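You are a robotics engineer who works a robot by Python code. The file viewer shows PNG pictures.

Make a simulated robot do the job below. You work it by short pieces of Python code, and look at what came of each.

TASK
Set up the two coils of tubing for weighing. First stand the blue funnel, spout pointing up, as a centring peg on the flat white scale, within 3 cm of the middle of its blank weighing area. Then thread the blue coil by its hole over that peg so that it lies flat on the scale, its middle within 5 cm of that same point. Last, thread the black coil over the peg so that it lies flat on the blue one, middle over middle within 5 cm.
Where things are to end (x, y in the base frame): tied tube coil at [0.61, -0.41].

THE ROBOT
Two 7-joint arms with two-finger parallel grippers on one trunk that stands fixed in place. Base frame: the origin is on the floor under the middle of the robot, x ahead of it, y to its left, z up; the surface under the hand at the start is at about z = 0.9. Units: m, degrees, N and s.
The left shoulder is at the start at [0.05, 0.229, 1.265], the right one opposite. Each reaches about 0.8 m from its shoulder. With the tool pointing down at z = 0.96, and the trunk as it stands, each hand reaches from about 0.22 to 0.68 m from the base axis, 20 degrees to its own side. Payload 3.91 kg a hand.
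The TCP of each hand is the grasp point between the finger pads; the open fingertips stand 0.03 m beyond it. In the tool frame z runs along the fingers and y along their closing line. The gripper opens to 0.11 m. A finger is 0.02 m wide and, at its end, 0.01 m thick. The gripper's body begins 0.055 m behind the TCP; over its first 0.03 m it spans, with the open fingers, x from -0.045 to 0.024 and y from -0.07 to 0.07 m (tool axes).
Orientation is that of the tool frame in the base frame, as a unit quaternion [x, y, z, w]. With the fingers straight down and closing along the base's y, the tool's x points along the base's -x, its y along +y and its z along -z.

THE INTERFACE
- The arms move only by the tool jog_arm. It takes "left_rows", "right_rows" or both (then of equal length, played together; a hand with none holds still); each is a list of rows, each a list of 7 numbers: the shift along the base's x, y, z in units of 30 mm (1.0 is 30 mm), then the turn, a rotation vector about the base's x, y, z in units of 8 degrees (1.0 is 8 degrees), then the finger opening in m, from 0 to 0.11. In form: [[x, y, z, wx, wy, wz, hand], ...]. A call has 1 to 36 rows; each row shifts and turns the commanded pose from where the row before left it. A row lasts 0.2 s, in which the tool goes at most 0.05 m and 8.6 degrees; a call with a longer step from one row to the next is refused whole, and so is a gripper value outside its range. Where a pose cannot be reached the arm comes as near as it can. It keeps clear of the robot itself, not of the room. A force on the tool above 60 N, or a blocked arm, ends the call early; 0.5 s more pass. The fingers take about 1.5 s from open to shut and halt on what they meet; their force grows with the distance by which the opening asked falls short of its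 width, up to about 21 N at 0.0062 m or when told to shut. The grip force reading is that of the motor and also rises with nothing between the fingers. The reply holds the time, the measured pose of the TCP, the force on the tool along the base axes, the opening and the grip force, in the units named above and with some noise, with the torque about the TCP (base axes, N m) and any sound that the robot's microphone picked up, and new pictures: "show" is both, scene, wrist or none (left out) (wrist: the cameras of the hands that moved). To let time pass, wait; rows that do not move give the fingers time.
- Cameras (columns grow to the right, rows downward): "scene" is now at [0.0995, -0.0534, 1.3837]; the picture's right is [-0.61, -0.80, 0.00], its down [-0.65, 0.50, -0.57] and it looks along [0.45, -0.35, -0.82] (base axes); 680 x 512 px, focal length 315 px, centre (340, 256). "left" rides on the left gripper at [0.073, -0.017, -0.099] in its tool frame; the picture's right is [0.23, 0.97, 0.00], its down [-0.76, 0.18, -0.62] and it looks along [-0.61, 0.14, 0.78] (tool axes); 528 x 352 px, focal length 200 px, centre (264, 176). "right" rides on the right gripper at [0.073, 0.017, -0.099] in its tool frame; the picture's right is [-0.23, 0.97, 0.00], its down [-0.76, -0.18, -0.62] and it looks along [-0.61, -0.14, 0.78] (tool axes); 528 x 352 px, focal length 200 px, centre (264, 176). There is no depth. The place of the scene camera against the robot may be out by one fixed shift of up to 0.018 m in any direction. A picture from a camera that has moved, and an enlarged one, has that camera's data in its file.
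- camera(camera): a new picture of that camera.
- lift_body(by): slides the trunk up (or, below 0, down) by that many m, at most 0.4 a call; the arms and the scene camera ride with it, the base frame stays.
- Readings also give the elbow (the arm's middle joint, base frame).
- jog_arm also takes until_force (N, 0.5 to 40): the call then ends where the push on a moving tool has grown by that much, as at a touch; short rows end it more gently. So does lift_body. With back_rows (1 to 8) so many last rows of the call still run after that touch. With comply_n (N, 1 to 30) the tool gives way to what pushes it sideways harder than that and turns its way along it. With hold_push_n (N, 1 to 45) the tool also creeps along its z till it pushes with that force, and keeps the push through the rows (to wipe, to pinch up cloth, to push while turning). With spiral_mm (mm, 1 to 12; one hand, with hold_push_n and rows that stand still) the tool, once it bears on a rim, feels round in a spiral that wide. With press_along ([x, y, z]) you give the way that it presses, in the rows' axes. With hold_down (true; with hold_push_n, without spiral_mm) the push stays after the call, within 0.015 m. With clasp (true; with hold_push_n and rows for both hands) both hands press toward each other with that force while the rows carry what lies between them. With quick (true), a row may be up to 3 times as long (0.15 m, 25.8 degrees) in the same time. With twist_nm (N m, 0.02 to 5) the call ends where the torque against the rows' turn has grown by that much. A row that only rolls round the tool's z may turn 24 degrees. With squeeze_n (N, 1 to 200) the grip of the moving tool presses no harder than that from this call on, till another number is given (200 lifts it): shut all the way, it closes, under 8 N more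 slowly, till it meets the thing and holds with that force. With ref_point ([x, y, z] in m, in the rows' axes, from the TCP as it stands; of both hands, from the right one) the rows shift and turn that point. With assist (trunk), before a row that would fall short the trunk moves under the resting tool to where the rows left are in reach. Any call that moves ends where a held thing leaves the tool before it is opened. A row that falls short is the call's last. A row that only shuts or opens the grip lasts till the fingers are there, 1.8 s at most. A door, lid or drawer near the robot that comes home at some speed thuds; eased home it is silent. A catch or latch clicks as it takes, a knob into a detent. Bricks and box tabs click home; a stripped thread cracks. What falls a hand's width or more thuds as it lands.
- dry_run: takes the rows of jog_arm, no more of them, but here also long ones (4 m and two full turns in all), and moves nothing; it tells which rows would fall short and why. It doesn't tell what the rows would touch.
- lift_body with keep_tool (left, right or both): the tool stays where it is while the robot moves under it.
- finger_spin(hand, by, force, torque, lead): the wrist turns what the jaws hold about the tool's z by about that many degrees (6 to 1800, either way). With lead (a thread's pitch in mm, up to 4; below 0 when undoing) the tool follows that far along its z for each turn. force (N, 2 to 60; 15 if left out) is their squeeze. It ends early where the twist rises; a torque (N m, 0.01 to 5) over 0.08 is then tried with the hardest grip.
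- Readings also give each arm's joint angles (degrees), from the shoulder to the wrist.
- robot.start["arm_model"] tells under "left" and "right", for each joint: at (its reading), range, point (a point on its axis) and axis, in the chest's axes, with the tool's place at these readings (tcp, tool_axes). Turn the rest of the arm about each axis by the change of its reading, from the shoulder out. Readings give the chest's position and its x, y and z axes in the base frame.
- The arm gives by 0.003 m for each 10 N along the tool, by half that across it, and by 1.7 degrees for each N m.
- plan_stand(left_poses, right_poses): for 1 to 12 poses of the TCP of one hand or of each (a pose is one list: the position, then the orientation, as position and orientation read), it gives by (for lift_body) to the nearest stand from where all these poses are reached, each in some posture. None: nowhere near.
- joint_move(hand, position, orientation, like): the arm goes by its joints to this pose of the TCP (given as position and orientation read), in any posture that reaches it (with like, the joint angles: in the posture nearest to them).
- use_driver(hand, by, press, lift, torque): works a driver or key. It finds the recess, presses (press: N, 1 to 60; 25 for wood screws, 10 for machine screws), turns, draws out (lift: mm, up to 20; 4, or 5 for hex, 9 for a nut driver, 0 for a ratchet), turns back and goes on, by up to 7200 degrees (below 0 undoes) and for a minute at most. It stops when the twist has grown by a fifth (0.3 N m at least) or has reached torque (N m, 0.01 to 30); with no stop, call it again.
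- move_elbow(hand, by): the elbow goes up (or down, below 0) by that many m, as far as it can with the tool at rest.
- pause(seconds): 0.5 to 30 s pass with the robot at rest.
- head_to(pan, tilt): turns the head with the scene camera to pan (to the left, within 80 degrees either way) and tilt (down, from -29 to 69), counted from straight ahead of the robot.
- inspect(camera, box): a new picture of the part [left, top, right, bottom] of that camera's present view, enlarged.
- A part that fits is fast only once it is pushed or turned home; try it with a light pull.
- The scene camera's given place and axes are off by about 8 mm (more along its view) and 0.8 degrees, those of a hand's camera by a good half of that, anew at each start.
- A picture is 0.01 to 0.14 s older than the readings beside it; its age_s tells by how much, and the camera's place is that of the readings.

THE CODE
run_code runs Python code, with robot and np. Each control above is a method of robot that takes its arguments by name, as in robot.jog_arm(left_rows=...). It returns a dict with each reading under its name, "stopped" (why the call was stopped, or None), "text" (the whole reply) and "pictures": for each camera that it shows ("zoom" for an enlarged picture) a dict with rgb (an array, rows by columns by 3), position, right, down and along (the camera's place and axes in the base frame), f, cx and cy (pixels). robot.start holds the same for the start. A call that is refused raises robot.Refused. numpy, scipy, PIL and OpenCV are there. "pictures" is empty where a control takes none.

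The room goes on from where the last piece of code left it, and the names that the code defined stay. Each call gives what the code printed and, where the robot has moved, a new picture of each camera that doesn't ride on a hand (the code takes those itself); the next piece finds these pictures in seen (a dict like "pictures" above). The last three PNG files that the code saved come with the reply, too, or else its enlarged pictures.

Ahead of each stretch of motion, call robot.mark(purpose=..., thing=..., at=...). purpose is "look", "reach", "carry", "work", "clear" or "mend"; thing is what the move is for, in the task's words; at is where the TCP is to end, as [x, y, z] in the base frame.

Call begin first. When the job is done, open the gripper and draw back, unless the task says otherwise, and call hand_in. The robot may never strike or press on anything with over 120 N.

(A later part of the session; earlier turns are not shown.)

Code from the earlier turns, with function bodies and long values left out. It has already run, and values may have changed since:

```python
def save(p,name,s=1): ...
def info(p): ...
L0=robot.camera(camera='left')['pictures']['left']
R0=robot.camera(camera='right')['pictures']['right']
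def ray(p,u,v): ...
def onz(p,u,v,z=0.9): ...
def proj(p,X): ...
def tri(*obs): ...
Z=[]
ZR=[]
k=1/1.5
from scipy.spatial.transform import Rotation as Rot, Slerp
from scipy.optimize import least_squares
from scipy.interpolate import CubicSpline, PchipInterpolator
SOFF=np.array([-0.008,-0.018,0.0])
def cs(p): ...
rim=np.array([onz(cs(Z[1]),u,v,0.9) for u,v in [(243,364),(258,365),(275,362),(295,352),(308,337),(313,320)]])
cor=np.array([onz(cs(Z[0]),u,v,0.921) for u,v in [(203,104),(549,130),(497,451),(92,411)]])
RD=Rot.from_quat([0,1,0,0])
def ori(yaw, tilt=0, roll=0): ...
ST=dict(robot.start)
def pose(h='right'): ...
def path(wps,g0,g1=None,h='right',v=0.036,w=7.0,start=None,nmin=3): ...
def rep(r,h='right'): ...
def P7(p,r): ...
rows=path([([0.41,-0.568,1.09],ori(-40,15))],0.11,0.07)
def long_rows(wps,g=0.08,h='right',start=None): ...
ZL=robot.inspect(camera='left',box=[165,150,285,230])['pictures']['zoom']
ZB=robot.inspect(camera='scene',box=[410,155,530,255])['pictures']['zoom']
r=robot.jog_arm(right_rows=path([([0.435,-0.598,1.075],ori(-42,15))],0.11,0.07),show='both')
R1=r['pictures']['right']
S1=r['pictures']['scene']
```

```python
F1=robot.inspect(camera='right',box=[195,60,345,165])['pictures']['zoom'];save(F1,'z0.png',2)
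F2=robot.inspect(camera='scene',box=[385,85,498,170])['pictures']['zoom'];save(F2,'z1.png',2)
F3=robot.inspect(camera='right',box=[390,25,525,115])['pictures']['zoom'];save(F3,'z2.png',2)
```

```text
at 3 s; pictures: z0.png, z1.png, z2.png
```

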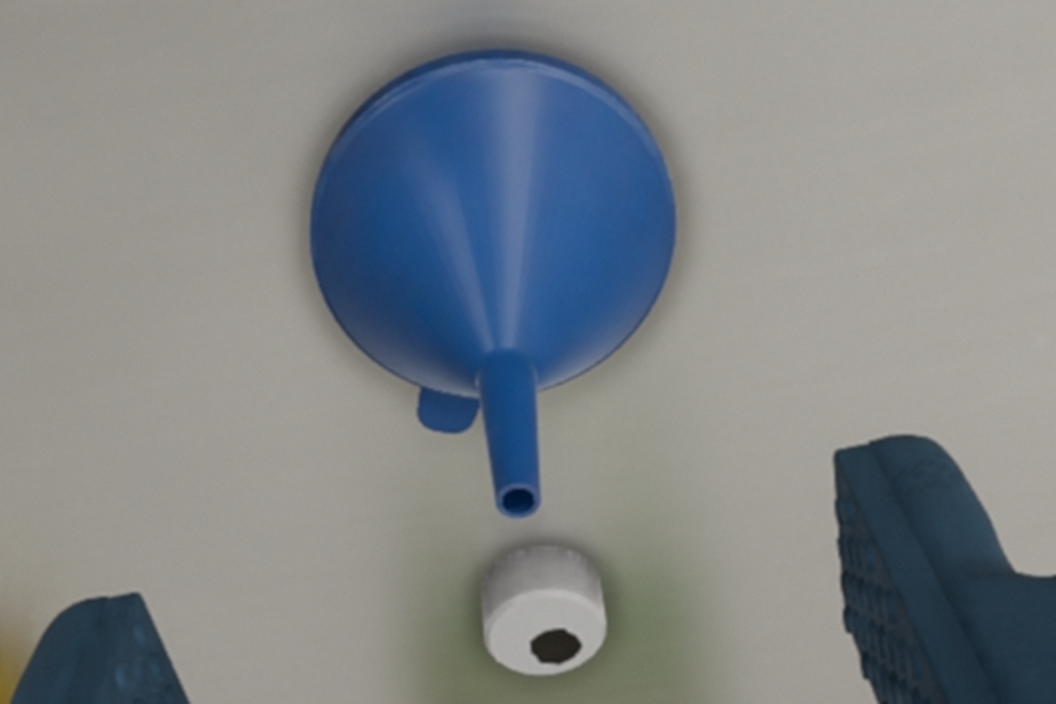

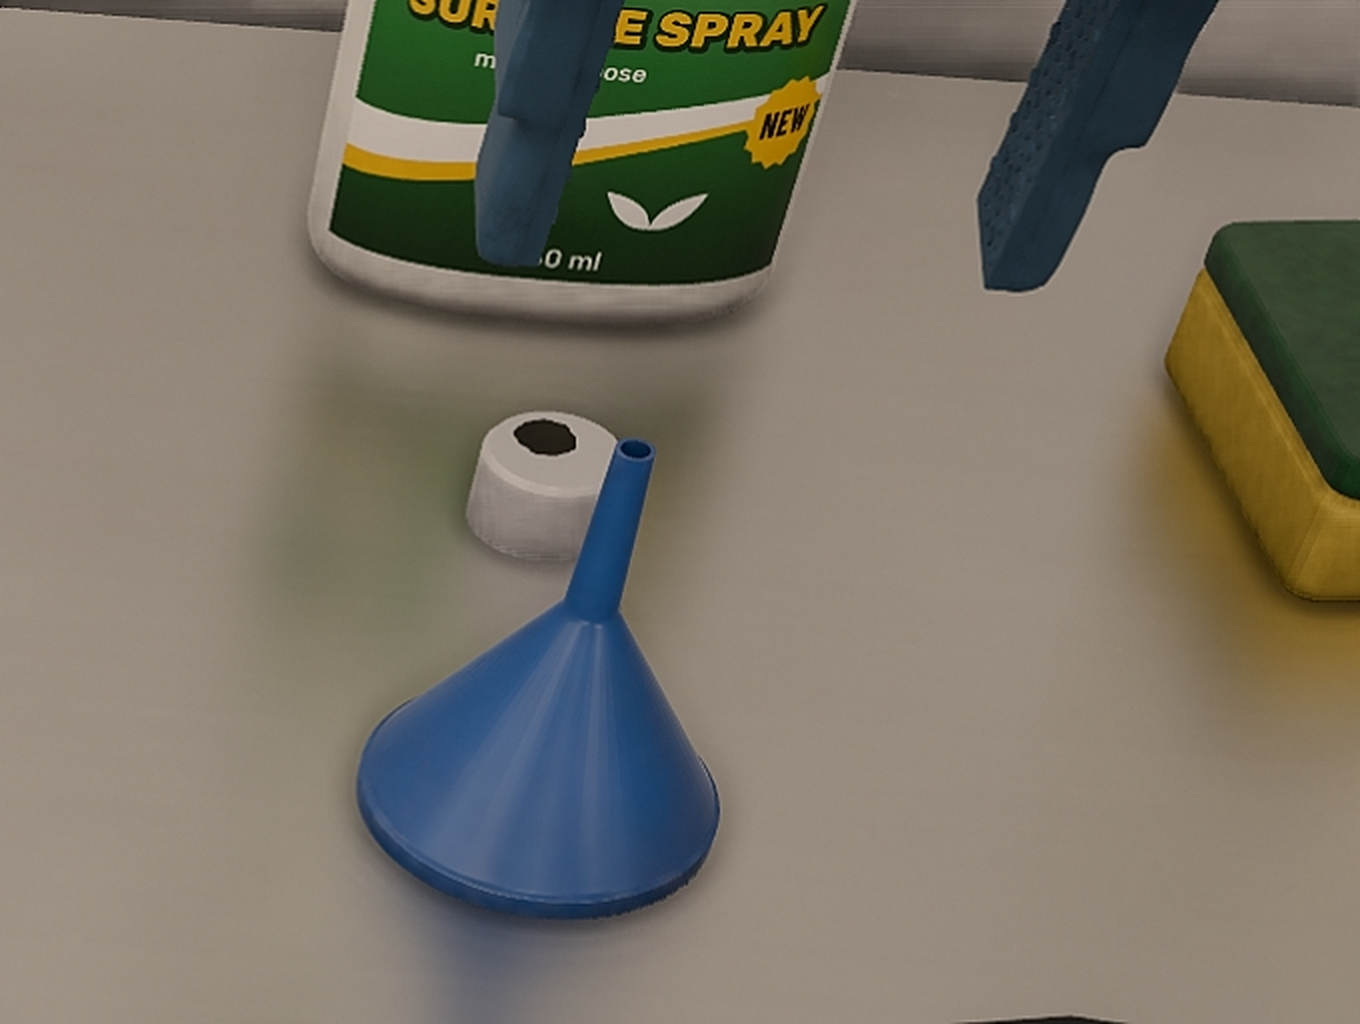

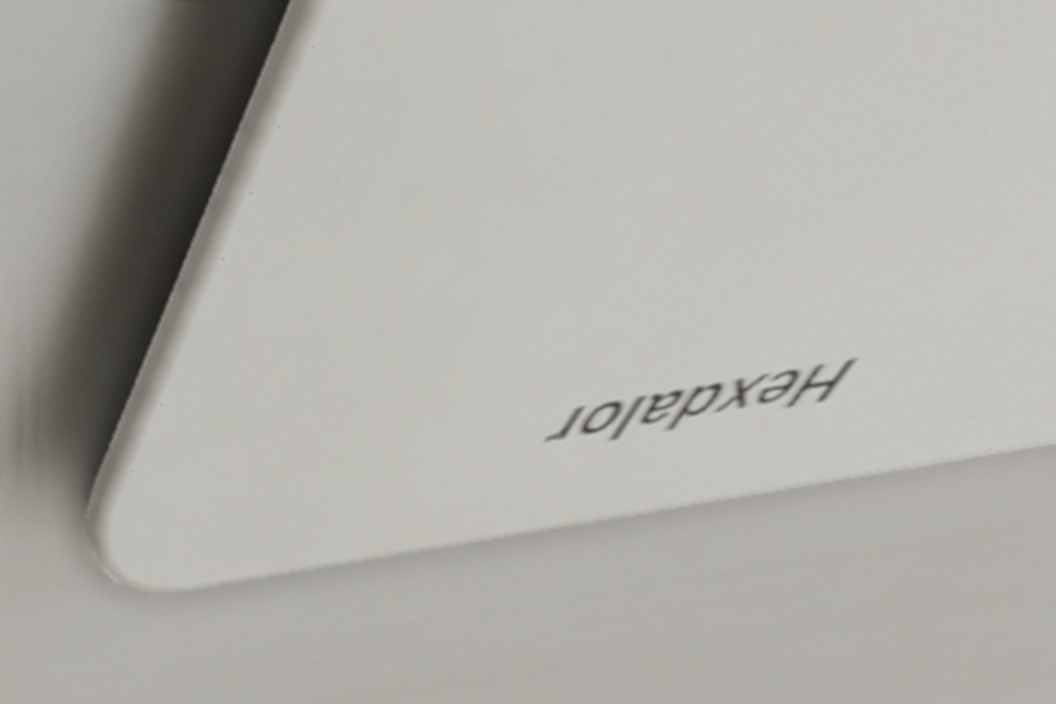

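```python
h=0.5
OBS={'T':[('s',Z[0],434,398),('r',ZR[1],372*k,192*k),('l',ZR[2],442*k,181*k)],
'd_nr':[('s',Z[0],370,415),('r',ZR[1],446*k,197*k),('l',ZR[2],535*k,220*k)],
'd_fr':[('s',Z[0],378,376),('r',ZR[1],410*k,234*k),('l',ZR[2],494*k,250*k)],
'd_nl':[('s',Z[0],226,401),('r',ZR[1],576*k,257*k)],
'd_fl':[('s',Z[0],238,362),('r',ZR[1],538*k,293*k)],
'spot':[('s',Z[0],226,267),('r',ZR[1],478*k,392*k)],
'H':[('s',Z[0],325,140),('r',F3,855*h,360*h)],
'r':[('s',Z[0],411,141),('r',F3,545*h,440*h),('l',ZR[2],271*k,460*k)],
'tip':[('s',F2,636*h,449*h),('r',F1,518*h,500*h)],
'neck':[('s',F2,593*h,606*h),('r',F1,507*h,373*h)],
'cap':[('s',F2,545*h,437*h),('r',F1,556*h,646*h)],
'bend':[('s',Z[2],428,345),('l',ZL,385*k,180*k)],
}
pR0=(np.array(robot.start['right_position']),Rot.from_quat(robot.start['right_orientation']));pL0=(np.array(robot.start['left_position']),Rot.from_quat(robot.start['left_orientation']));pR1=pose()
FING=[('r',R0,697*h,243*h,pR0,.11,1,1),('r',R0,696*h,290*h,pR0,.11,-1,1),('r',R0,368*h,307*h,pR0,.11,1,-1),('r',R0,393*h,349*h,pR0,.11,-1,-1),
('r',F1,836*h,453*h,pR1,.07,1,1),('r',F1,138*h,594*h,pR1,.07,1,-1),
('s',Z[1],530,330,pR0,.11,1,-1),('s',Z[1],463,290,pR0,.11,-1,-1),('s',F2,986*h,288*h,pR1,.07,1,-1),('s',F2,978*h,200*h,pR1,.07,-1,-1),('s',F2,540*h,263*h,pR1,.07,1,1),
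('l',L0,369*h,236*h,pL0,.11,1,-1),('l',L0,369*h,278*h,pL0,.11,-1,-1),('l',L0,674*h,303*h,pL0,.11,1,1),('l',L0,654*h,341*h,pL0,.11,-1,1),('s',Z[2],592,317,pL0,.11,1,-1)]
def corr(p,e):
    M=np.array([p['right'],p['down'],p['along']]).T
    M2=M@Rot.from_rotvec(e[3:]).as_matrix();q=dict(p)
    q.update(position=np.array(p['position'])+M@e[:3],right=M2[:,0],down=M2[:,1],along=M2[:,2]);return q
def bundle(extra=None,verbose=True):
    global E,PT
    names=list(OBS)
    def un(x): return dict(s=x[:6],r=x[6:12],l=x[12:18]),x[18:21],{n:x[21+3*i:24+3*i] for i,n in enumerate(names)}
    def res(x):
        E,f,P=un(x);o=[]
        for n in names:
            for c,p,u,v in OBS[n]: o+=list((proj(corr(p,E[c]),P[n])-[u,v])/p['f']/0.0015)
        for c,p,u,v,(t,R),g,sx,sy in FING:
            X=t+R.apply([sx*f[0],sy*(g/2+f[1]),f[2]]);o+=list((proj(corr(p,E[c]),X)-[u,v])/p['f']/(0.003 if c=='s' else 0.008))
        o+=list(E['s'][:3]/0.012)+list(E['s'][3:]/0.01)
        for c in 'rl':o+=list(E[c][:3]/0.004)+list(E[c][3:]/0.006)
        o+=list((f-[0.01,0,0.03])/0.002)
        zs=np.array([P[n][2] for n in['d_nr','d_fr','d_nl','d_fl','spot','H','r']]);o+=list((zs-zs.mean())/0.0005)
        o+=list((P['tip']-P['neck'])[:2]/0.0005)
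        if extra:o+=list(extra(P))
        return np.array(o)
    x0=np.r_[np.zeros(18),0.01,0,0.03,np.concatenate([onz(OBS[n][-1][1],*OBS[n][-1][2:],0.93) for n in names])]
    s=least_squares(res,x0,x_scale=0.01);E,f,PT=un(s.x)
    sd=np.sqrt(np.diag(np.linalg.inv(s.jac.T@s.jac)));_,_,SD=un(sd)
    print('cost',s.cost,len(s.fun)-len(x0),E,f)
    if verbose:
        for n in names:print(n,PT[n],SD[n])
    return s
s=bundle();print(np.round(s.fun,1))
C=lambda p,c:corr(p,E[c])
for z in (0.9,0.905):
  for p,c,pp in[(F1,'r',[(311,230),(345,125),(420,66),(500,49),(590,75),(655,145),(676,220),(650,300),(580,373),(400,376),(335,310)]),(F2,'s',[(358,790),(400,865),(480,905),(570,918),(660,897),(718,820)])]:
    rim=np.array([onz(C(p,c),u/2,v/2,z) for u,v in pp]);print(z,c,least_squares(lambda a:np.hypot(rim[:,0]-a[0],rim[:,1]-a[1])-a[2],[0.48,-0.63,0.03]).x)
```

```text
cost 10.739249832247875 61 {'s': array([ 0.0143, -0.0025,  0.0097,  0.0056,  0.0088,  0.001 ]), 'r': array([-0.0002, -0.0014,  0.0061, -0.0025,  0.0026, -0.0068]), 'l': array([ 0.002 , -0.0009, -0.0016, -0.0023, -0.0019, -0.0069])} [0.009  0.0012 0.0285]
T [ 0.4989 -0.3781  0.9245] [0.0023 0.0015 0.0031]
d_nr [ 0.5085 -0.3525  0.923 ] [0.0021 0.0012 0.0028]
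d_fr [ 0.5247 -0.3689  0.9231] [0.0022 0.0013 0.0028]
d_nl [ 0.5505 -0.31    0.9231] [0.0025 0.0013 0.0028]
d_fl [ 0.5673 -0.3266  0.9231] [0.0026 0.0013 0.0028]
spot [ 0.6231 -0.3579  0.923 ] [0.0029 0.0015 0.0028]
H [ 0.6747 -0.4472  0.923 ] [0.0027 0.0014 0.0028]
r [ 0.6494 -0.4789  0.9232] [0.0025 0.0014 0.0028]
tip [ 0.4712 -0.6326  0.9816] [0.0016 0.0019 0.0029]
neck [ 0.4713 -0.6325  0.9488] [0.0016 0.0019 0.0033]
cap [ 0.5431 -0.7066  0.9207] [0.0037 0.0042 0.005 ]
bend [ 0.5215 -0.0934  0.9524] [0.0145 0.0015 0.016 ]
[ 0.1  0.2  0.  -0.  -0.1  0.1 -0.1 -0.3  0.3 -0.2 -0.2 -0.   0.4  0.2
  0.   0.2  0.1  0.1  0.   0.1  0.   0.  -0.3  0.3 -0.3  0.1  0.4 -0.1
  0.3  0.1  0.  -0.2 -0.  -0.  -0.3 -0.1 -0.1 -0.1  0.1 -0.   0.  -0.3
  0.1 -0.2 -0.5  0.1 -0.3  0.1 -0.1 -0.1 -0.  -0.  -0.1  0.1 -0.1  0.
  0.7 -0.2  0.3  0.3  1.4  0.5  0.3 -0.5 -1.3  0.  -0.9  0.1 -0.6 -0.1
  0.   0.   0.7  0.   0.8  0.2  0.1  0.4  0.  -0.4  0.2  1.   0.2 -0.4
  0.1 -0.7  0.1 -0.   1.2 -0.2  0.8  0.6  0.9  0.1 -0.  -0.4  1.5 -0.4
  0.4 -1.1  0.5 -0.2 -0.4 -0.4 -0.3 -1.2 -0.5  0.6 -0.7 -0.1  0.  -0.
  0.1 -0.1 -0.   0.2 -0.1 -0.2]
0.9 r [ 0.4743 -0.636   0.0366]
0.9 s [ 0.4749 -0.6382  0.0359]
0.905 r [ 0.4722 -0.6337  0.0358]
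0.905 s [ 0.471  -0.6323  0.0355]
at 3 s; pictures: none, as the robot has not moved
```

```python
Rg=ori(-42,15);zt=Rg.apply([0,0,1])
pg=np.array([0.4715,-0.633,0.968])-0.014*zt
robot.mark(purpose='reach',thing='blue funnel',at=list(map(float,pg)))
r=robot.jog_arm(right_rows=path([(pg-0.035*zt,Rg),(pg,Rg)],0.04,v=0.025),show='both');rep(r);print(pg)
R2=r['pictures']['right'];save(R2,'r1.png',2)
z=robot.inspect(camera='scene',box=[385,85,498,170])['pictures']['zoom'];save(z,'z1.png',1)
```

```text
stopped None t 4.8
{'right_position': [0.4662, -0.6312, 0.9997], 'right_orientation': [0.358, 0.923, -0.058, 0.127], 'right_force': [-7.5, 5.5, 28.0], 'right_ft_torque': [-0.57, 0.39, -0.25], 'right_finger_gap': 0.0403, 'right_grasp_force': 0.9, 'right_joint angles': [41.5, 68.9, -35.7, 64.4, -116.2, 76.8, -148.9], 'right_elbow': [0.142, -0.5151, 1.1856], "right joints allow a turn about the tool's z of": [340.0, -20.0]} [-0.0027, 0.0037, 1.2662]
[ 0.4688 -0.6306  0.9815]
at 5 s; pictures: scene, r1.png, z1.png
```

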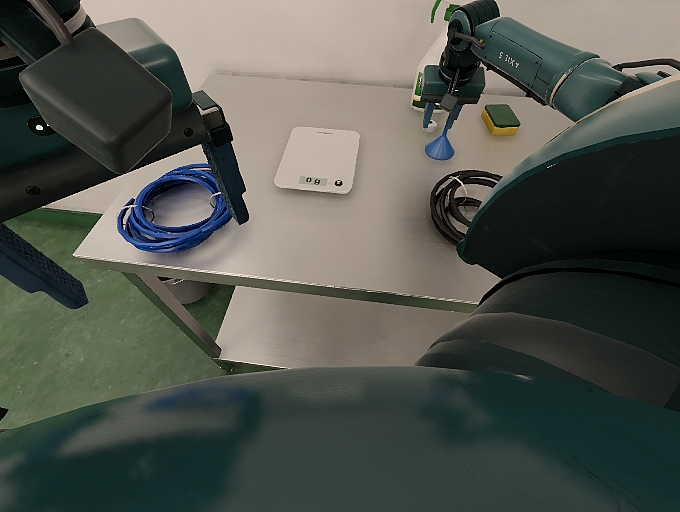

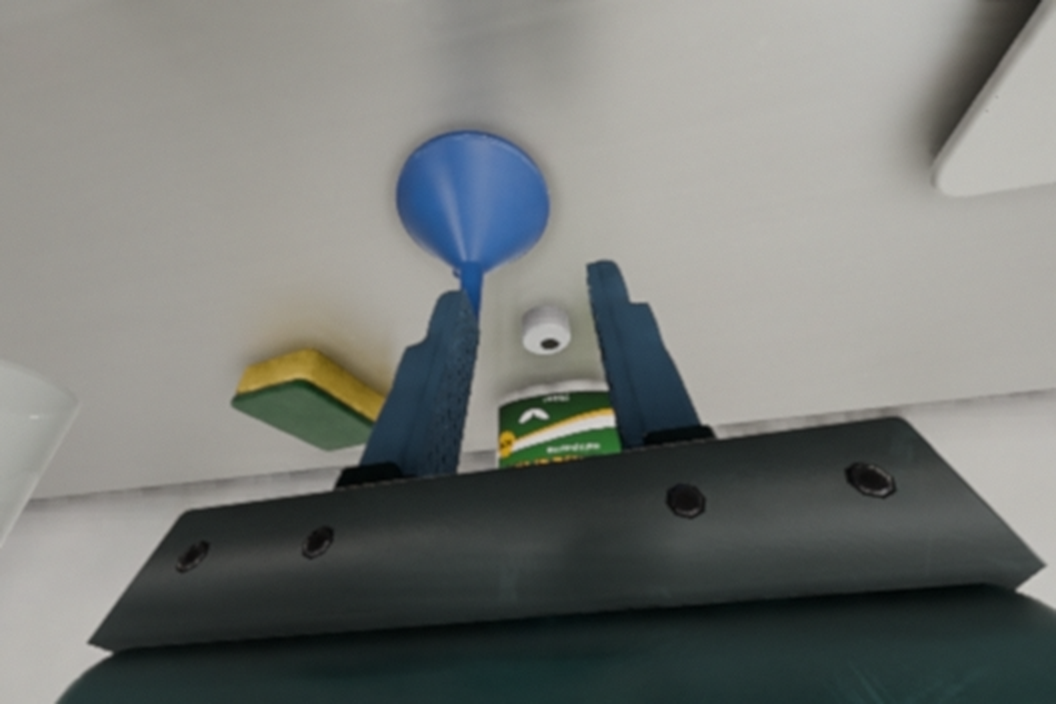

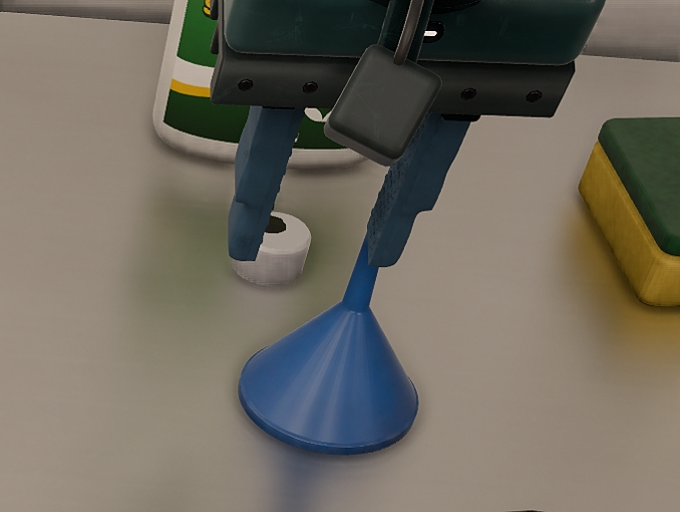

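```python
print(r['text'])
def fitc(p,pp,z):
    rim=np.array([onz(p,u,v,z) for u,v in pp]);return least_squares(lambda a:np.hypot(rim[:,0]-a[0],rim[:,1]-a[1])-a[2],list(rim.mean(0)[:2])+[0.03]).x
f1=fitc(C(z,'s'),[(239,388),(258,425),(300,447),(345,454),(392,440),(418,402)],0.905)
f2=fitc(C(R2,'r'),[(396,195),(415,150),(468,130),(525,153),(550,203),(525,252),(420,245)],0.905)
print(f1,f2)
p,R=pose()
tgt=np.r_[f1[:2],0.968]-0.014*zt+[0,0,0.055]
robot.mark(purpose='mend',thing='blue funnel',at=list(map(float,tgt)))
rows=path([(p+[0,0,0.028],Rg),(tgt,Rg)],0.04,v=0.015)
for q in rows[len(rows)//2:]:q[6]=0.06
r=robot.jog_arm(right_rows=rows,show='both');rep(r);print(tgt)
R3=r['pictures']['right'];save(R3,'r1.png',2)
F4=robot.inspect(camera='right',box=[195,60,345,165])['pictures']['zoom'];save(F4,'z0.png',2)
F5=robot.inspect(camera='scene',box=[385,85,498,170])['pictures']['zoom'];save(F5,'z1.png',2)
```

```text
time_s: 4.8
left_position: [0.2814, -0.0468, 1.2165]
left_orientation: [-0.001, 1.0, -0.002, 0.001]
left_force: [0.0, 1.2, -0.1]
left_ft_torque: [0.01, 0.02, 0.03]
left_finger_gap: 0.1101
left_grasp_force: 0.0
left_joint angles: [114.4, 6.9, -84.4, 108.2, -64.4, 90.2, -77.4]
left_elbow: [0.3319, 0.2449, 1.3955]
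right_position: [0.4662, -0.6312, 0.9997]
right_orientation: [0.358, 0.923, -0.058, 0.127]
right_force: [-7.5, 5.5, 28.0]
right_ft_torque: [-0.57, 0.39, -0.25]
right_finger_gap: 0.0403
right_grasp_force: 0.9
right_joint angles: [41.5, 68.9, -35.7, 64.4, -116.2, 76.8, -148.9]
right_elbow: [0.142, -0.5151, 1.1856]
right joints allow a turn about the tool's z of: [340.0, -20.0]
trunk travel left (down, up): [-0.485, 0.018]
chest position: [-0.0027, 0.0037, 1.2662]
chest axes: [[1.0, 0.0, 0.0028], [0.0, 1.0, -0.0036], [-0.0028, 0.0036, 1.0]]
head pan, tilt: [-37.2, 55.2]
[ 0.4601 -0.6558  0.0356] [1.3498 1.4646 2.1272]
stopped None t 6.3
{'right_position': [0.4609, -0.6523, 1.0198], 'right_orientation': [0.353, 0.928, -0.035, 0.117], 'right_force': [-0.2, 0.6, -0.1], 'right_ft_torque': [-0.02, -0.02, -0.02], 'right_finger_gap': 0.0603, 'right_grasp_force': 0.1, 'right_joint angles': [44.9, 70.0, -34.7, 60.0, -112.9, 79.9, -155.8], 'right_elbow': [0.1431, -0.5166, 1.1955], "right joints allow a turn about the tool's z of": [350.0, -10.0]} [-0.0002, -0.0013, 1.2647]
[ 0.4574 -0.6534  1.0365]
at 6 s; pictures: scene, r1.png, z0.png, z1.png
```

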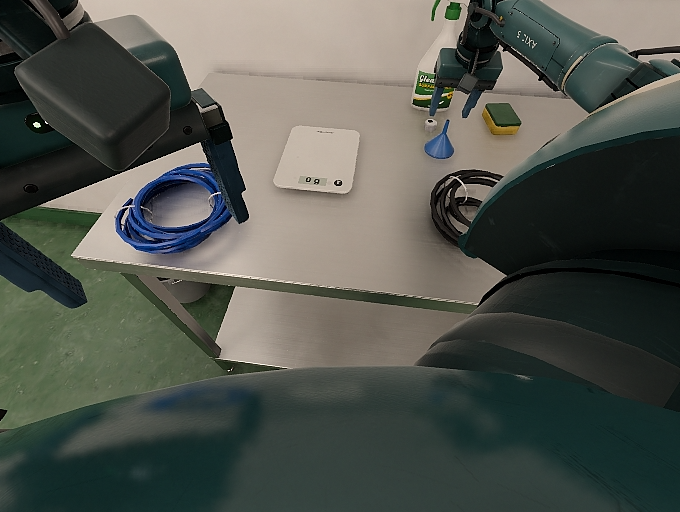

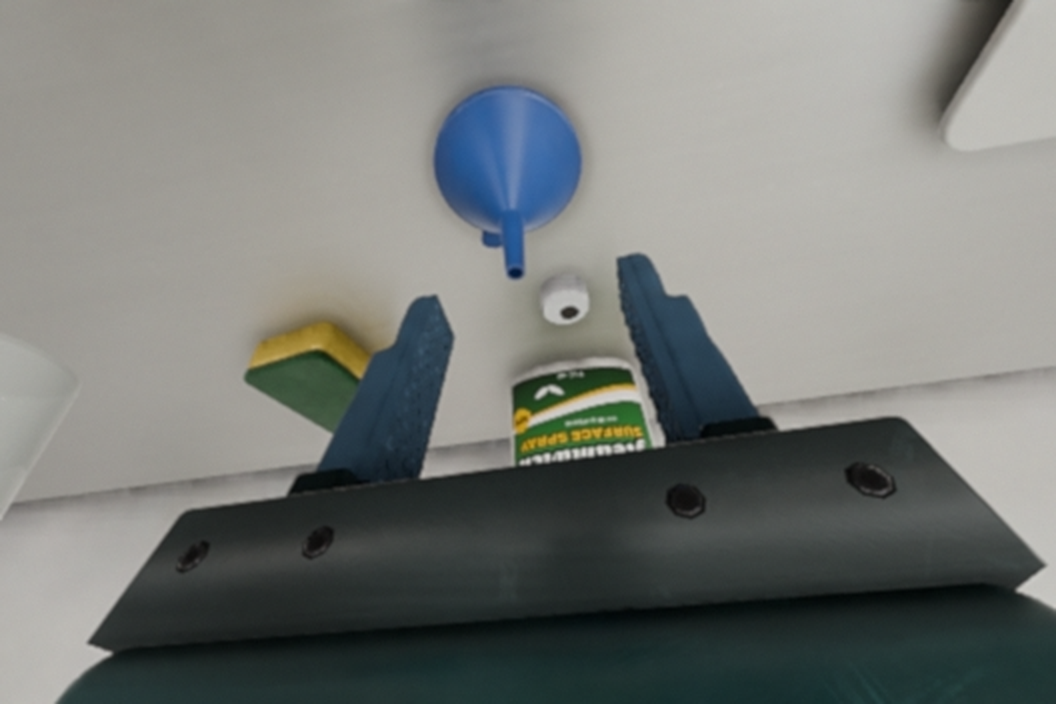

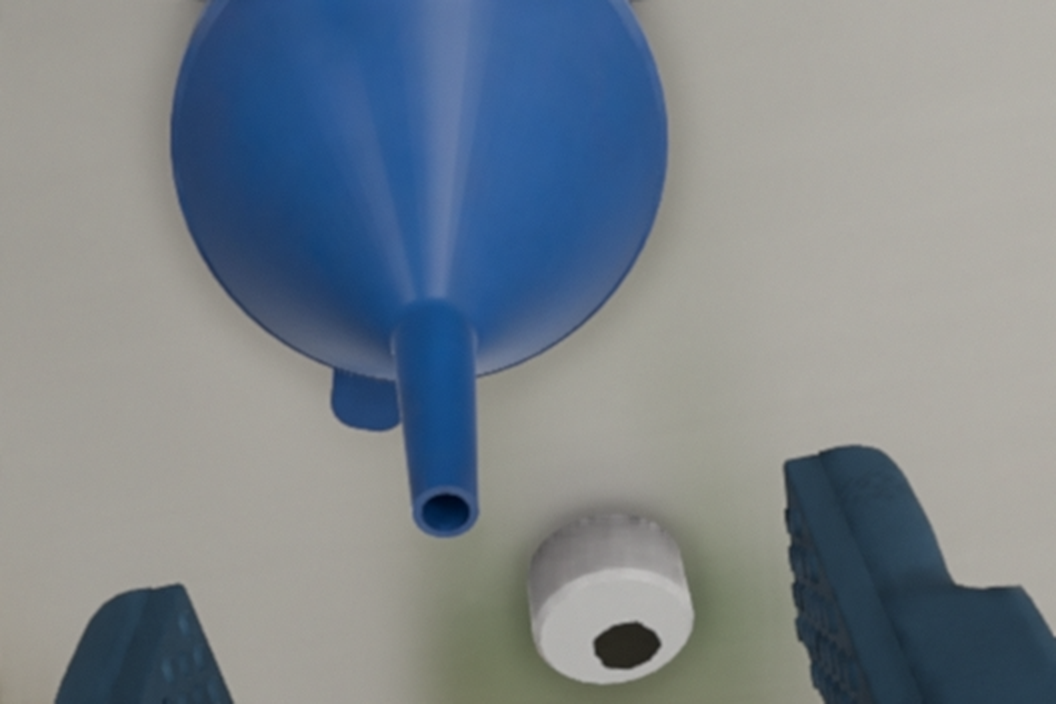

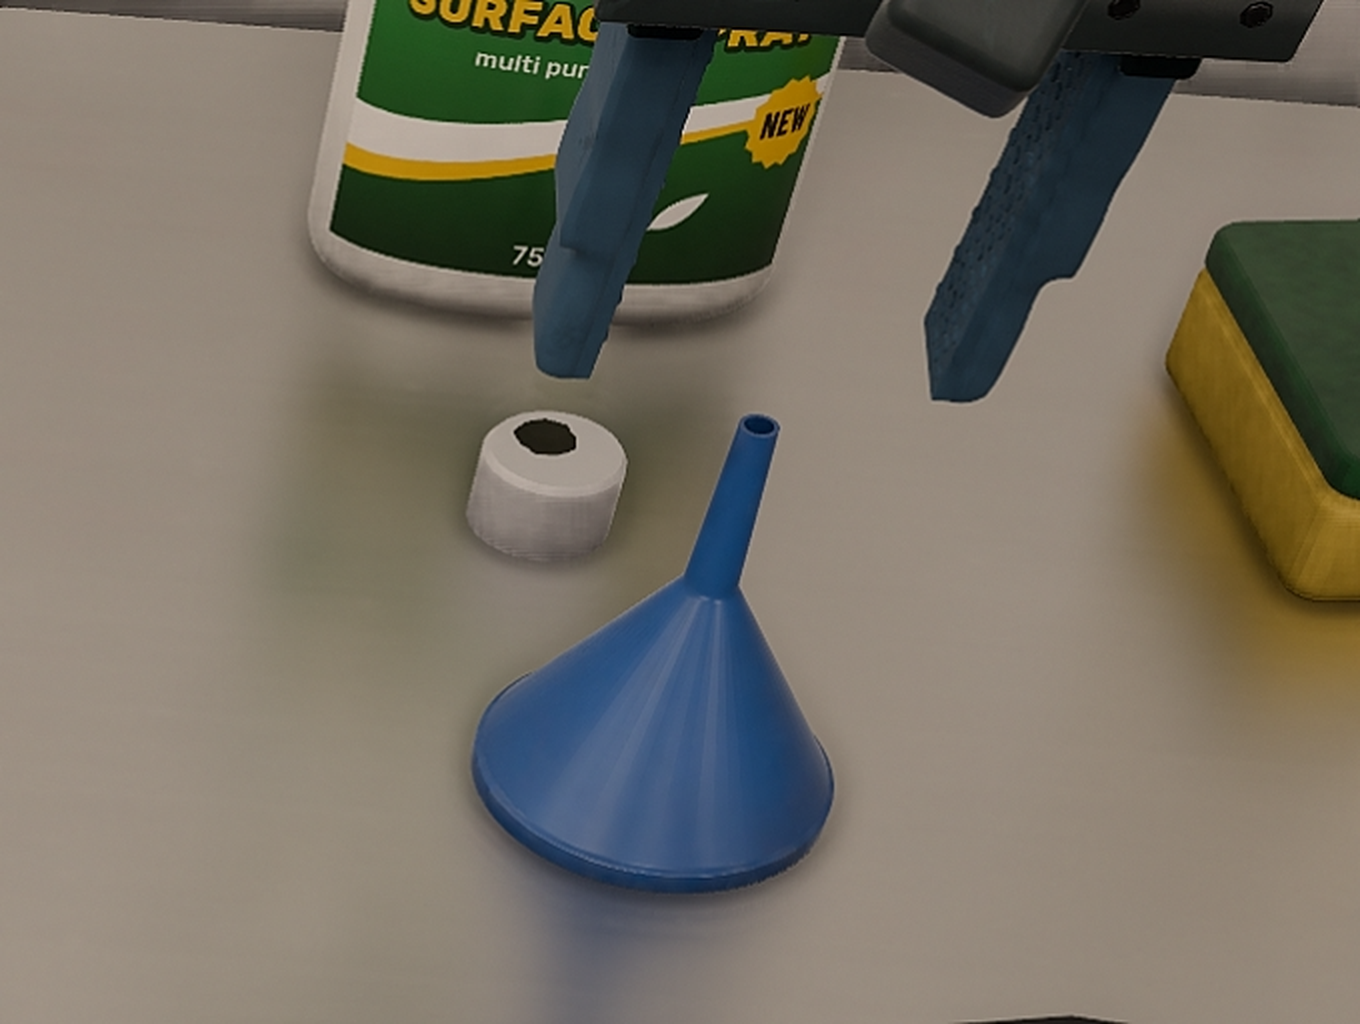

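```python
OBS['tip2']=[('s',F5,760*h,427*h),('r',F4,446*h,511*h)]
OBS['neck2']=[('s',F5,712*h,583*h),('r',F4,435*h,335*h)]
OBS['cap']+=[('r',F4,627*h,645*h)]
pR3=pose()
FING+=[('s',F5,933*h,399*h,pR3,.0603,1,-1),('s',F5,924*h,320*h,pR3,.0603,-1,-1),('s',F5,589*h,377*h,pR3,.0603,1,1)]
ex=lambda P:np.r_[(P['tip2']-P['neck2'])[:2]/0.0005,(P['tip2'][2]-P['tip'][2])/0.0003]
s=bundle(ex)
pg=np.r_[PT['tip2'][:2],PT['tip2'][2]-0.0135]-0.014*zt
print(pg)
assert np.linalg.norm(pg[:2]-pose()[0][:2])<0.012
robot.mark(purpose='reach',thing='blue funnel',at=list(map(float,pg)))
r=robot.jog_arm(right_rows=path([(pg,Rg)],0.05,v=0.012),until_force=5,show='wrist');rep(r)
save(r['pictures']['right'],'r1.png',2)
z=robot.inspect(camera='scene',box=[385,85,498,170])['pictures']['zoom'];save(z,'z1.png',1)
```

```text
cost 18.398477877991528 74 {'s': array([ 0.0137, -0.0032,  0.0097,  0.0026,  0.0102,  0.0014]), 'r': array([ 0.0009, -0.0014,  0.0073, -0.0009, -0.0025, -0.0103]), 'l': array([ 0.0018, -0.001 , -0.0008, -0.0007, -0.0013, -0.0063])} [0.0089 0.001  0.0288]
T [ 0.5002 -0.3796  0.9213] [0.0022 0.0014 0.0029]
d_nr [ 0.5097 -0.3537  0.9199] [0.0019 0.0011 0.0026]
d_fr [ 0.5259 -0.3702  0.92  ] [0.002  0.0012 0.0026]
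d_nl [ 0.5516 -0.3111  0.92  ] [0.0023 0.0012 0.0026]
d_fl [ 0.5685 -0.3278  0.92  ] [0.0024 0.0013 0.0026]
spot [ 0.6243 -0.3592  0.9199] [0.0026 0.0014 0.0026]
H [ 0.6756 -0.4483  0.92  ] [0.0025 0.0013 0.0026]
r [ 0.6503 -0.4799  0.9202] [0.0023 0.0013 0.0025]
tip [ 0.4727 -0.6348  0.9784] [0.0012 0.0015 0.0023]
neck [ 0.4726 -0.6347  0.9452] [0.0013 0.0015 0.0026]
cap [ 0.5464 -0.7127  0.9132] [0.0026 0.0026 0.0035]
bend [ 0.5208 -0.0933  0.9519] [0.0145 0.0015 0.0161]
tip2 [ 0.4625 -0.6597  0.9783] [0.0011 0.0014 0.0023]
neck2 [ 0.4625 -0.6596  0.9451] [0.0011 0.0014 0.0027]
[ 0.4598 -0.6572  0.9784]
stopped None t 8.5
{'right_position': [0.4599, -0.6595, 0.9775], 'right_orientation': [0.354, 0.926, -0.045, 0.124], 'right_force': [0.3, 0.1, 0.6], 'right_ft_torque': [-0.03, 0.0, -0.02], 'right_finger_gap': 0.0503, 'right_grasp_force': 0.1, 'right_joint angles': [41.1, 68.2, -36.0, 57.3, -113.6, 73.4, -155.6], 'right_elbow': [0.1447, -0.5126, 1.1826], "right joints allow a turn about the tool's z of": [340.0, -10.0]} [-0.0002, -0.0013, 1.2647]
at 9 s; pictures: scene, r1.png, z1.png
```

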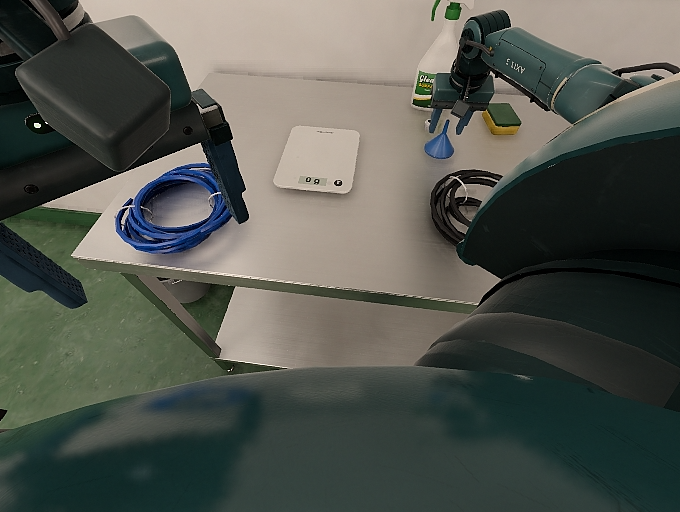

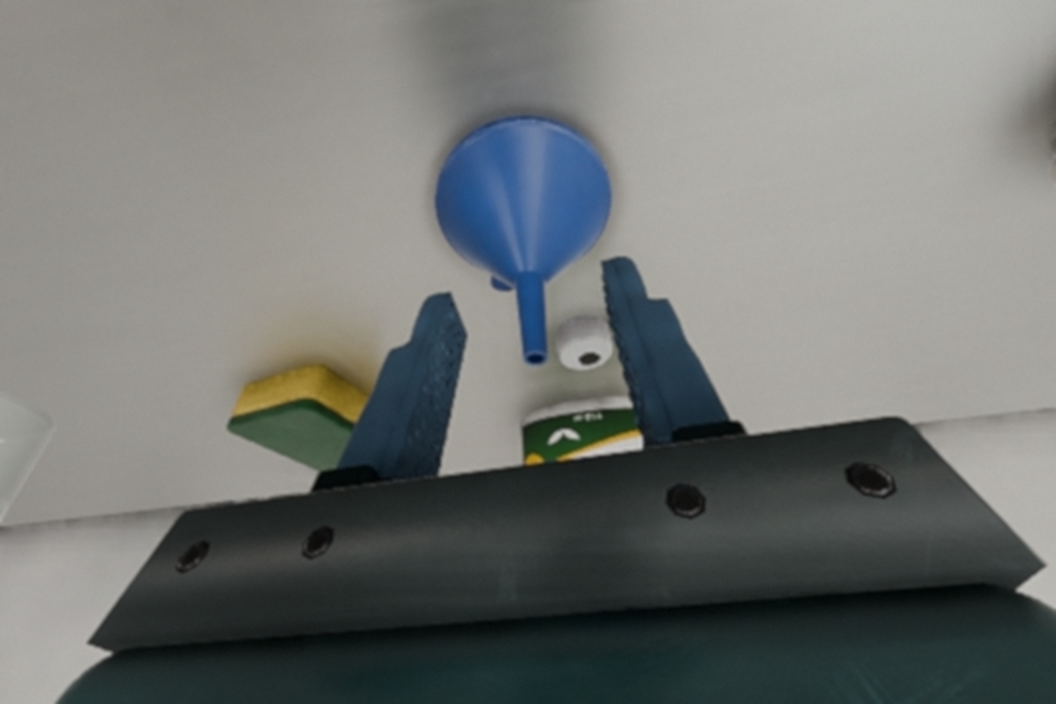

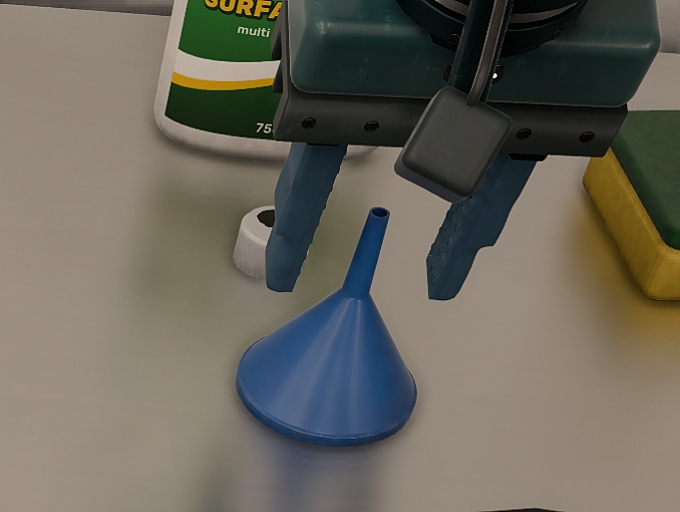

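```python
R4=r['pictures']['right']
r=robot.jog_arm(right_rows=[[0,0,0,0,0,0,0.0]],squeeze_n=12,show='wrist');rep(r)
save(r['pictures']['right'],'r1.png',2)
z=robot.inspect(camera='scene',box=[385,85,498,170])['pictures']['zoom'];save(z,'z1.png',1)
p,R=pose()
GOAL=np.array([0.613,-0.413])
Rp=ori(-25,15)
pp=np.r_[GOAL,0]-0.014*Rp.apply([0,0,1]);pp[2]=p[2]+0.020
rows=path([(p+[0.003,0.004,0.04],Rg),(np.r_[(p+pp)[:2]/2,p[2]+0.065],ori(-34,15)),(pp+[-0.004,-0.006,0.035],Rp),(pp+[0,0,0.012],Rp)],0.0,v=0.03)
print(len(rows),robot.dry_run(right_rows=rows)['text'])
```

```text
stopped None t 10.7
{'left_mean force': [-0.15, -0.19, -0.02], 'right_position': [0.4599, -0.6595, 0.9774], 'right_orientation': [0.354, 0.926, -0.045, 0.123], 'right_force': [0.5, 0.4, 0.0], 'right_mean force': [-0.23, -0.06, -0.08], 'right_ft_torque': [-0.02, 0.01, 0.01], 'right_finger_gap': 0.0109, 'right_grasp_force': 10.7, 'right_joint angles': [41.1, 68.2, -36.0, 57.3, -113.6, 73.4, -155.6], 'right_elbow': [0.1447, -0.5126, 1.1826], "right joints allow a turn about the tool's z of": [340.0, -10.0]} [-0.0002, -0.0013, 1.2647]
14 every row is in reach
at 11 s; pictures: scene, r1.png, z1.png
```

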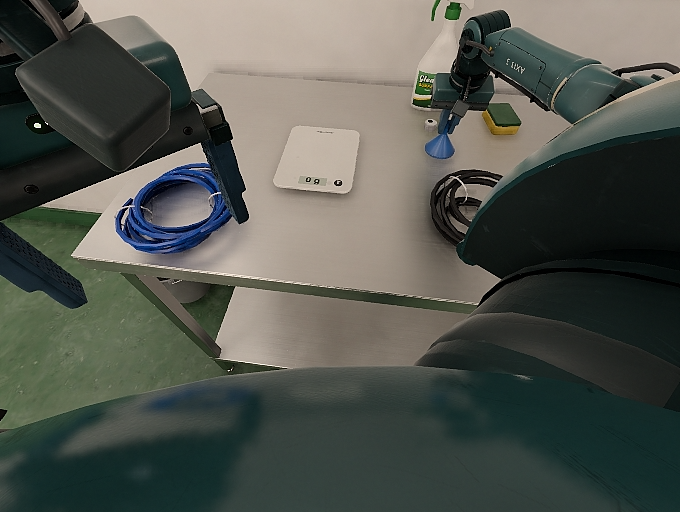

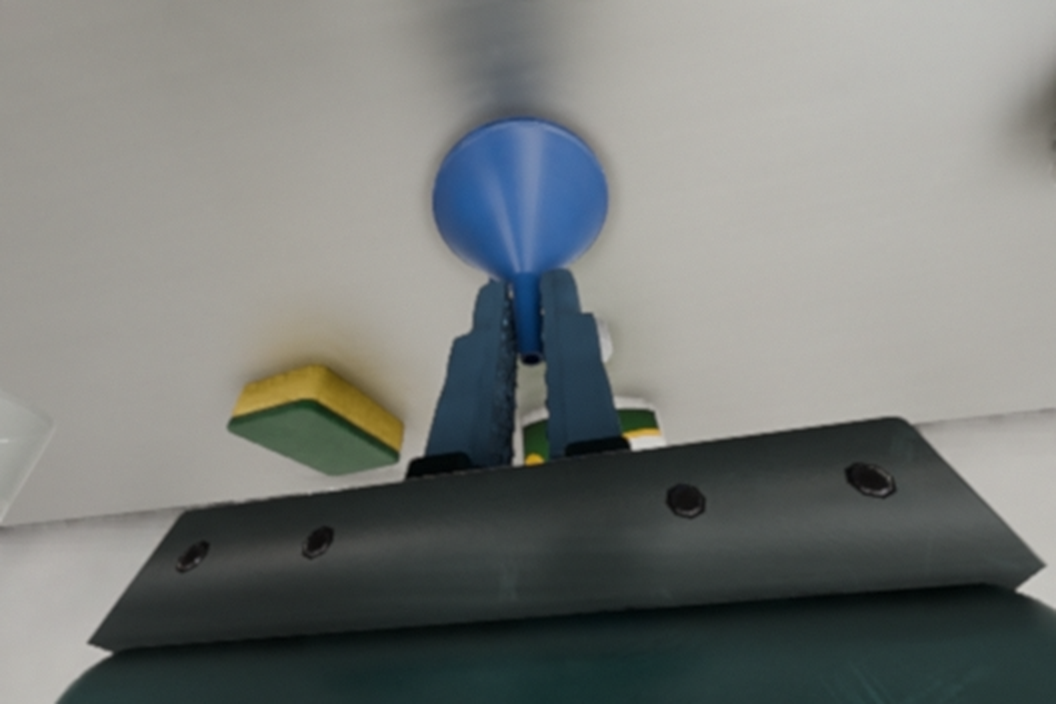

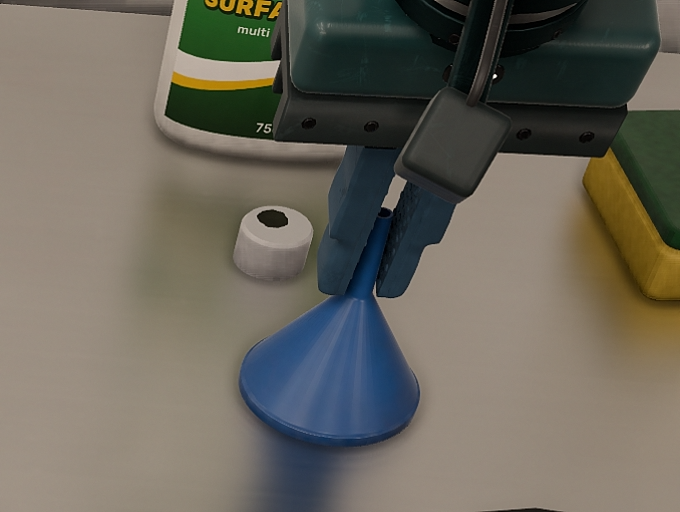

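```python
robot.mark(purpose='carry',thing='blue funnel',at=list(map(float,pp)))
r=robot.jog_arm(right_rows=rows,show='wrist');rep(r);print(pp)
R5=r['pictures']['right'];save(R5,'r1.png',2);pR5=pose()
F6=robot.inspect(camera='scene',box=[255,90,395,200])['pictures']['zoom'];save(F6,'z1.png',2)
```

```text
stopped None t 14.0
{'right_position': [0.6091, -0.4101, 1.0095], 'right_orientation': [0.218, 0.967, -0.029, 0.127], 'right_force': [-0.8, -0.2, -1.3], 'right_ft_torque': [-0.01, -0.01, -0.01], 'right_finger_gap': 0.0108, 'right_grasp_force': 10.6, 'right_joint angles': [60.5, 41.4, -46.3, 62.1, -128.8, 86.3, -145.1], 'right_elbow': [0.2691, -0.423, 1.159], "right joints allow a turn about the tool's z of": [330.0, -30.0]} [-0.0002, -0.0013, 1.2647]
[ 0.6097 -0.4115  0.9974]
at 14 s; pictures: scene, r1.png, z1.png
```

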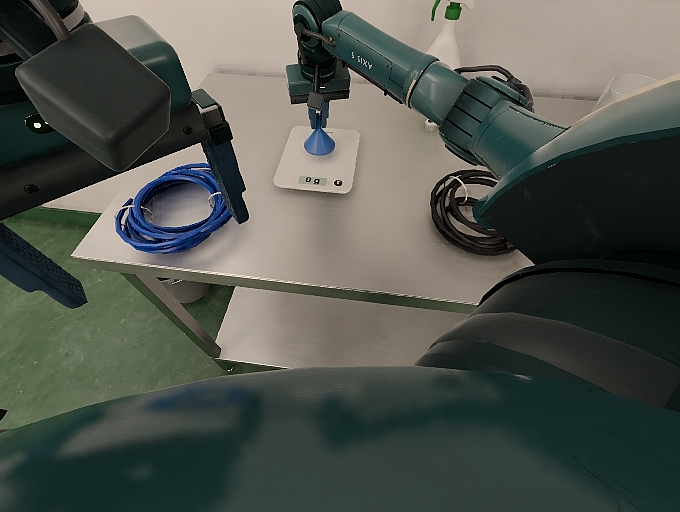

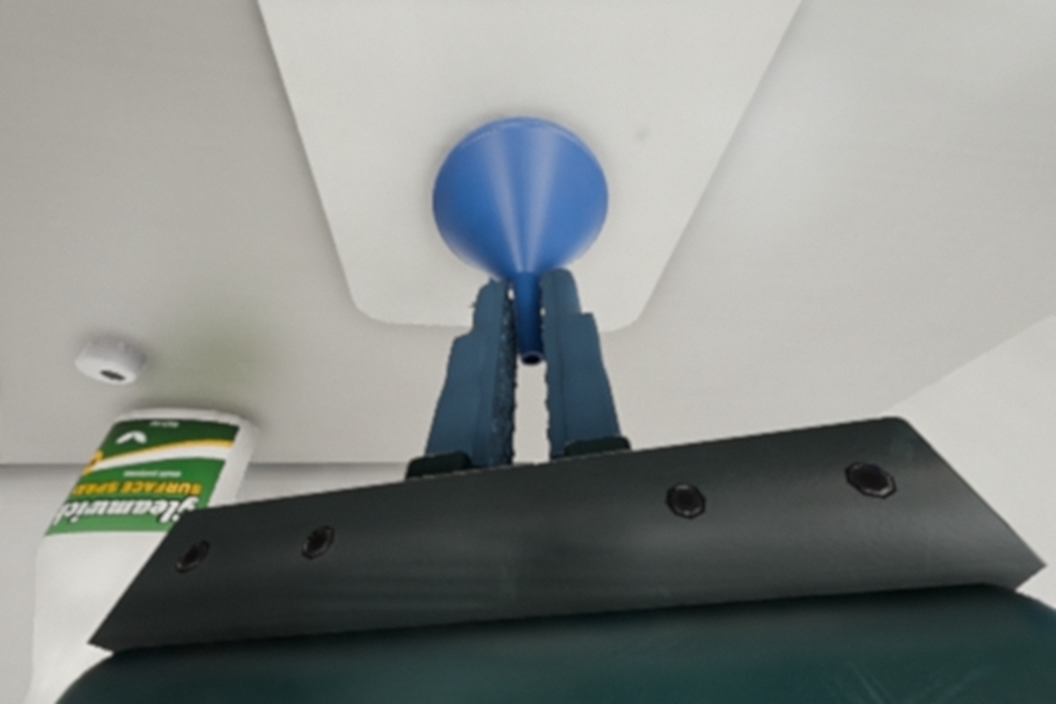

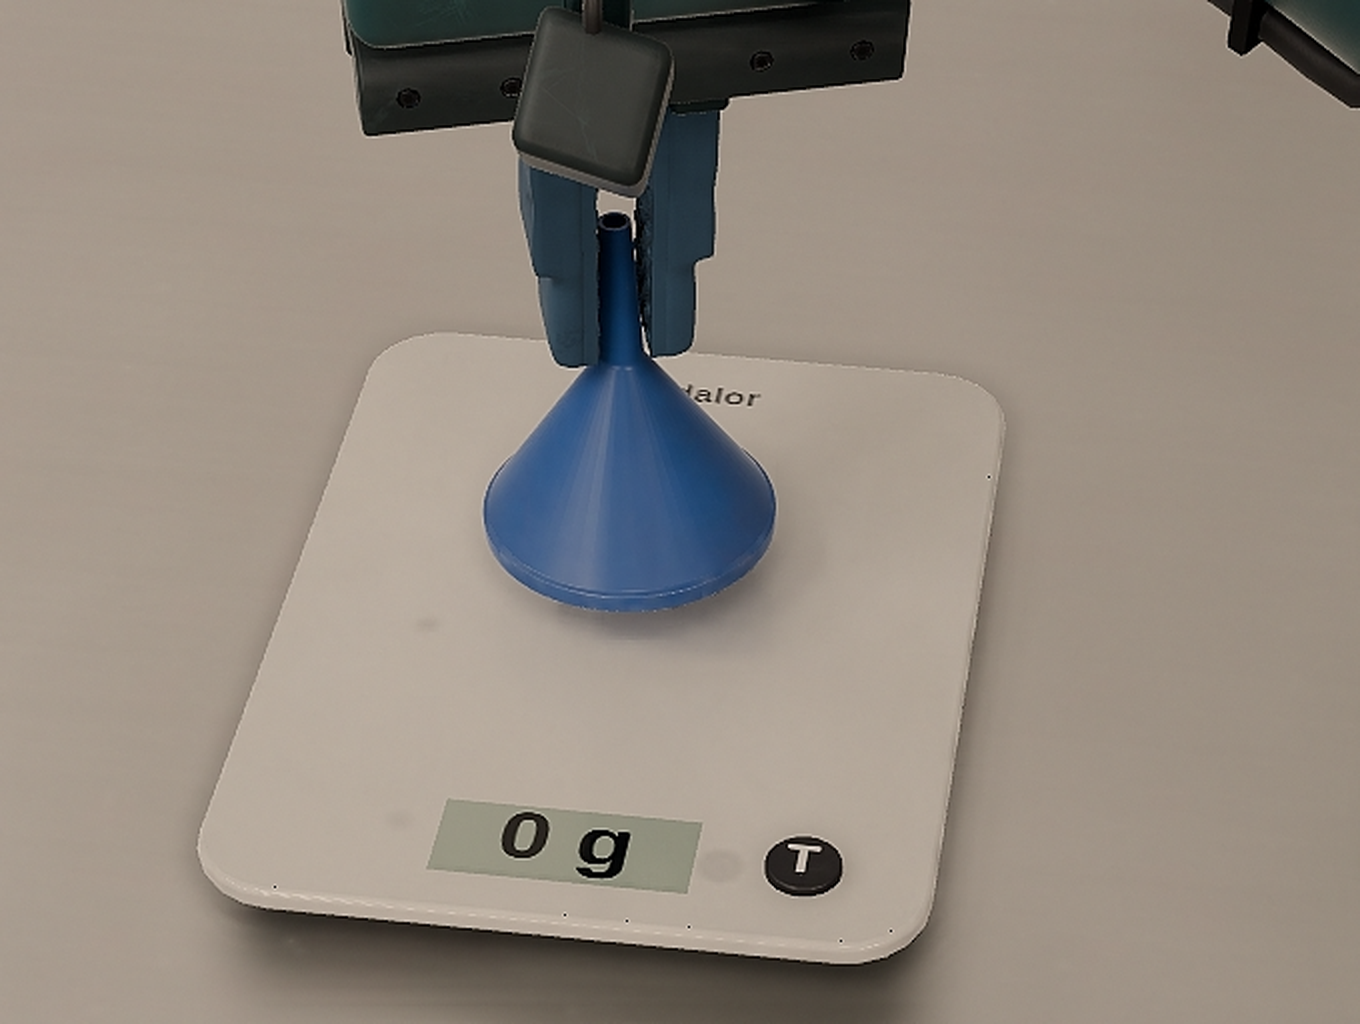

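```python
ZB2=robot.inspect(camera='scene',box=[415,162,545,262])['pictures']['zoom'];save(ZB2,'z0.png',2)
OBS['spot']+=[('r',R5,642*h,135*h)];OBS['cap']+=[('r',R5,112*h,376*h)]
s=bundle(ex)
r=robot.jog_arm(right_rows=[[0.0002/0.03,-0.0003/0.03,-0.003/0.03,0,0,0,0]]*2+[[0,0,-0.002/0.03,0,0,0,0]]*7,until_force=2.0,show='wrist');rep(r)
save(r['pictures']['right'],'r1.png',2)
z=robot.inspect(camera='scene',box=[255,90,395,200])['pictures']['zoom'];save(z,'z1.png',1)
```

```text
cost 21.289031229175652 78 {'s': array([ 0.0137, -0.0026,  0.0093,  0.0051,  0.0086,  0.004 ]), 'r': array([ 0.0005, -0.0019,  0.008 , -0.0041, -0.0005, -0.0044]), 'l': array([ 0.0021, -0.0011, -0.0006, -0.0027, -0.0024, -0.0075])} [0.0089 0.0007 0.0285]
T [ 0.501  -0.3795  0.9222] [0.0019 0.0013 0.0028]
d_nr [ 0.5107 -0.3538  0.9207] [0.0016 0.001  0.0025]
d_fr [ 0.527  -0.3703  0.9208] [0.0017 0.001  0.0025]
d_nl [ 0.5531 -0.3113  0.9208] [0.0019 0.001  0.0025]
d_fl [ 0.57   -0.328   0.9208] [0.002  0.0011 0.0025]
spot [ 0.6263 -0.3594  0.9207] [0.0016 0.0008 0.0025]
H [ 0.6776 -0.449   0.9208] [0.0022 0.0012 0.0025]
r [ 0.6521 -0.4807  0.9209] [0.002  0.0012 0.0025]
tip [ 0.4728 -0.6345  0.9792] [0.0012 0.0014 0.0022]
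neck [ 0.4728 -0.6344  0.9464] [0.0012 0.0014 0.0025]
cap [ 0.5448 -0.7108  0.9166] [0.0009 0.0012 0.0018]
bend [ 0.5155 -0.0928  0.9596] [0.0135 0.0013 0.0146]
tip2 [ 0.4623 -0.6592  0.9792] [0.0011 0.0013 0.0022]
neck2 [ 0.4624 -0.6591  0.9464] [0.0011 0.0013 0.0025]
stopped stopped in row 9 (right hand): the force on the tool changed by as much as was asked; the commanded pose now lies on the row's line, as far along as the tool got t 16.2
{'right_position': [0.6089, -0.4103, 0.9944], 'right_orientation': [0.218, 0.967, -0.03, 0.129], 'right_force': [0.6, 0.1, 0.2], 'right_ft_torque': [-0.01, -0.06, 0.02], 'right_finger_gap': 0.0108, 'right_grasp_force': 10.5, 'right_joint angles': [59.5, 41.0, -46.9, 60.9, -129.2, 84.2, -145.3], 'right_elbow': [0.2681, -0.4216, 1.1549], "right joints allow a turn about the tool's z of": [330.0, -30.0], 'stopped in row 9 (right hand)': "the force on the tool changed by as much as was asked; the commanded pose now lies on the row's line, as far along as the tool got"} [-0.0004, -0.0013, 1.2646]
at 16 s; pictures: scene, z0.png, r1.png, z1.png
```

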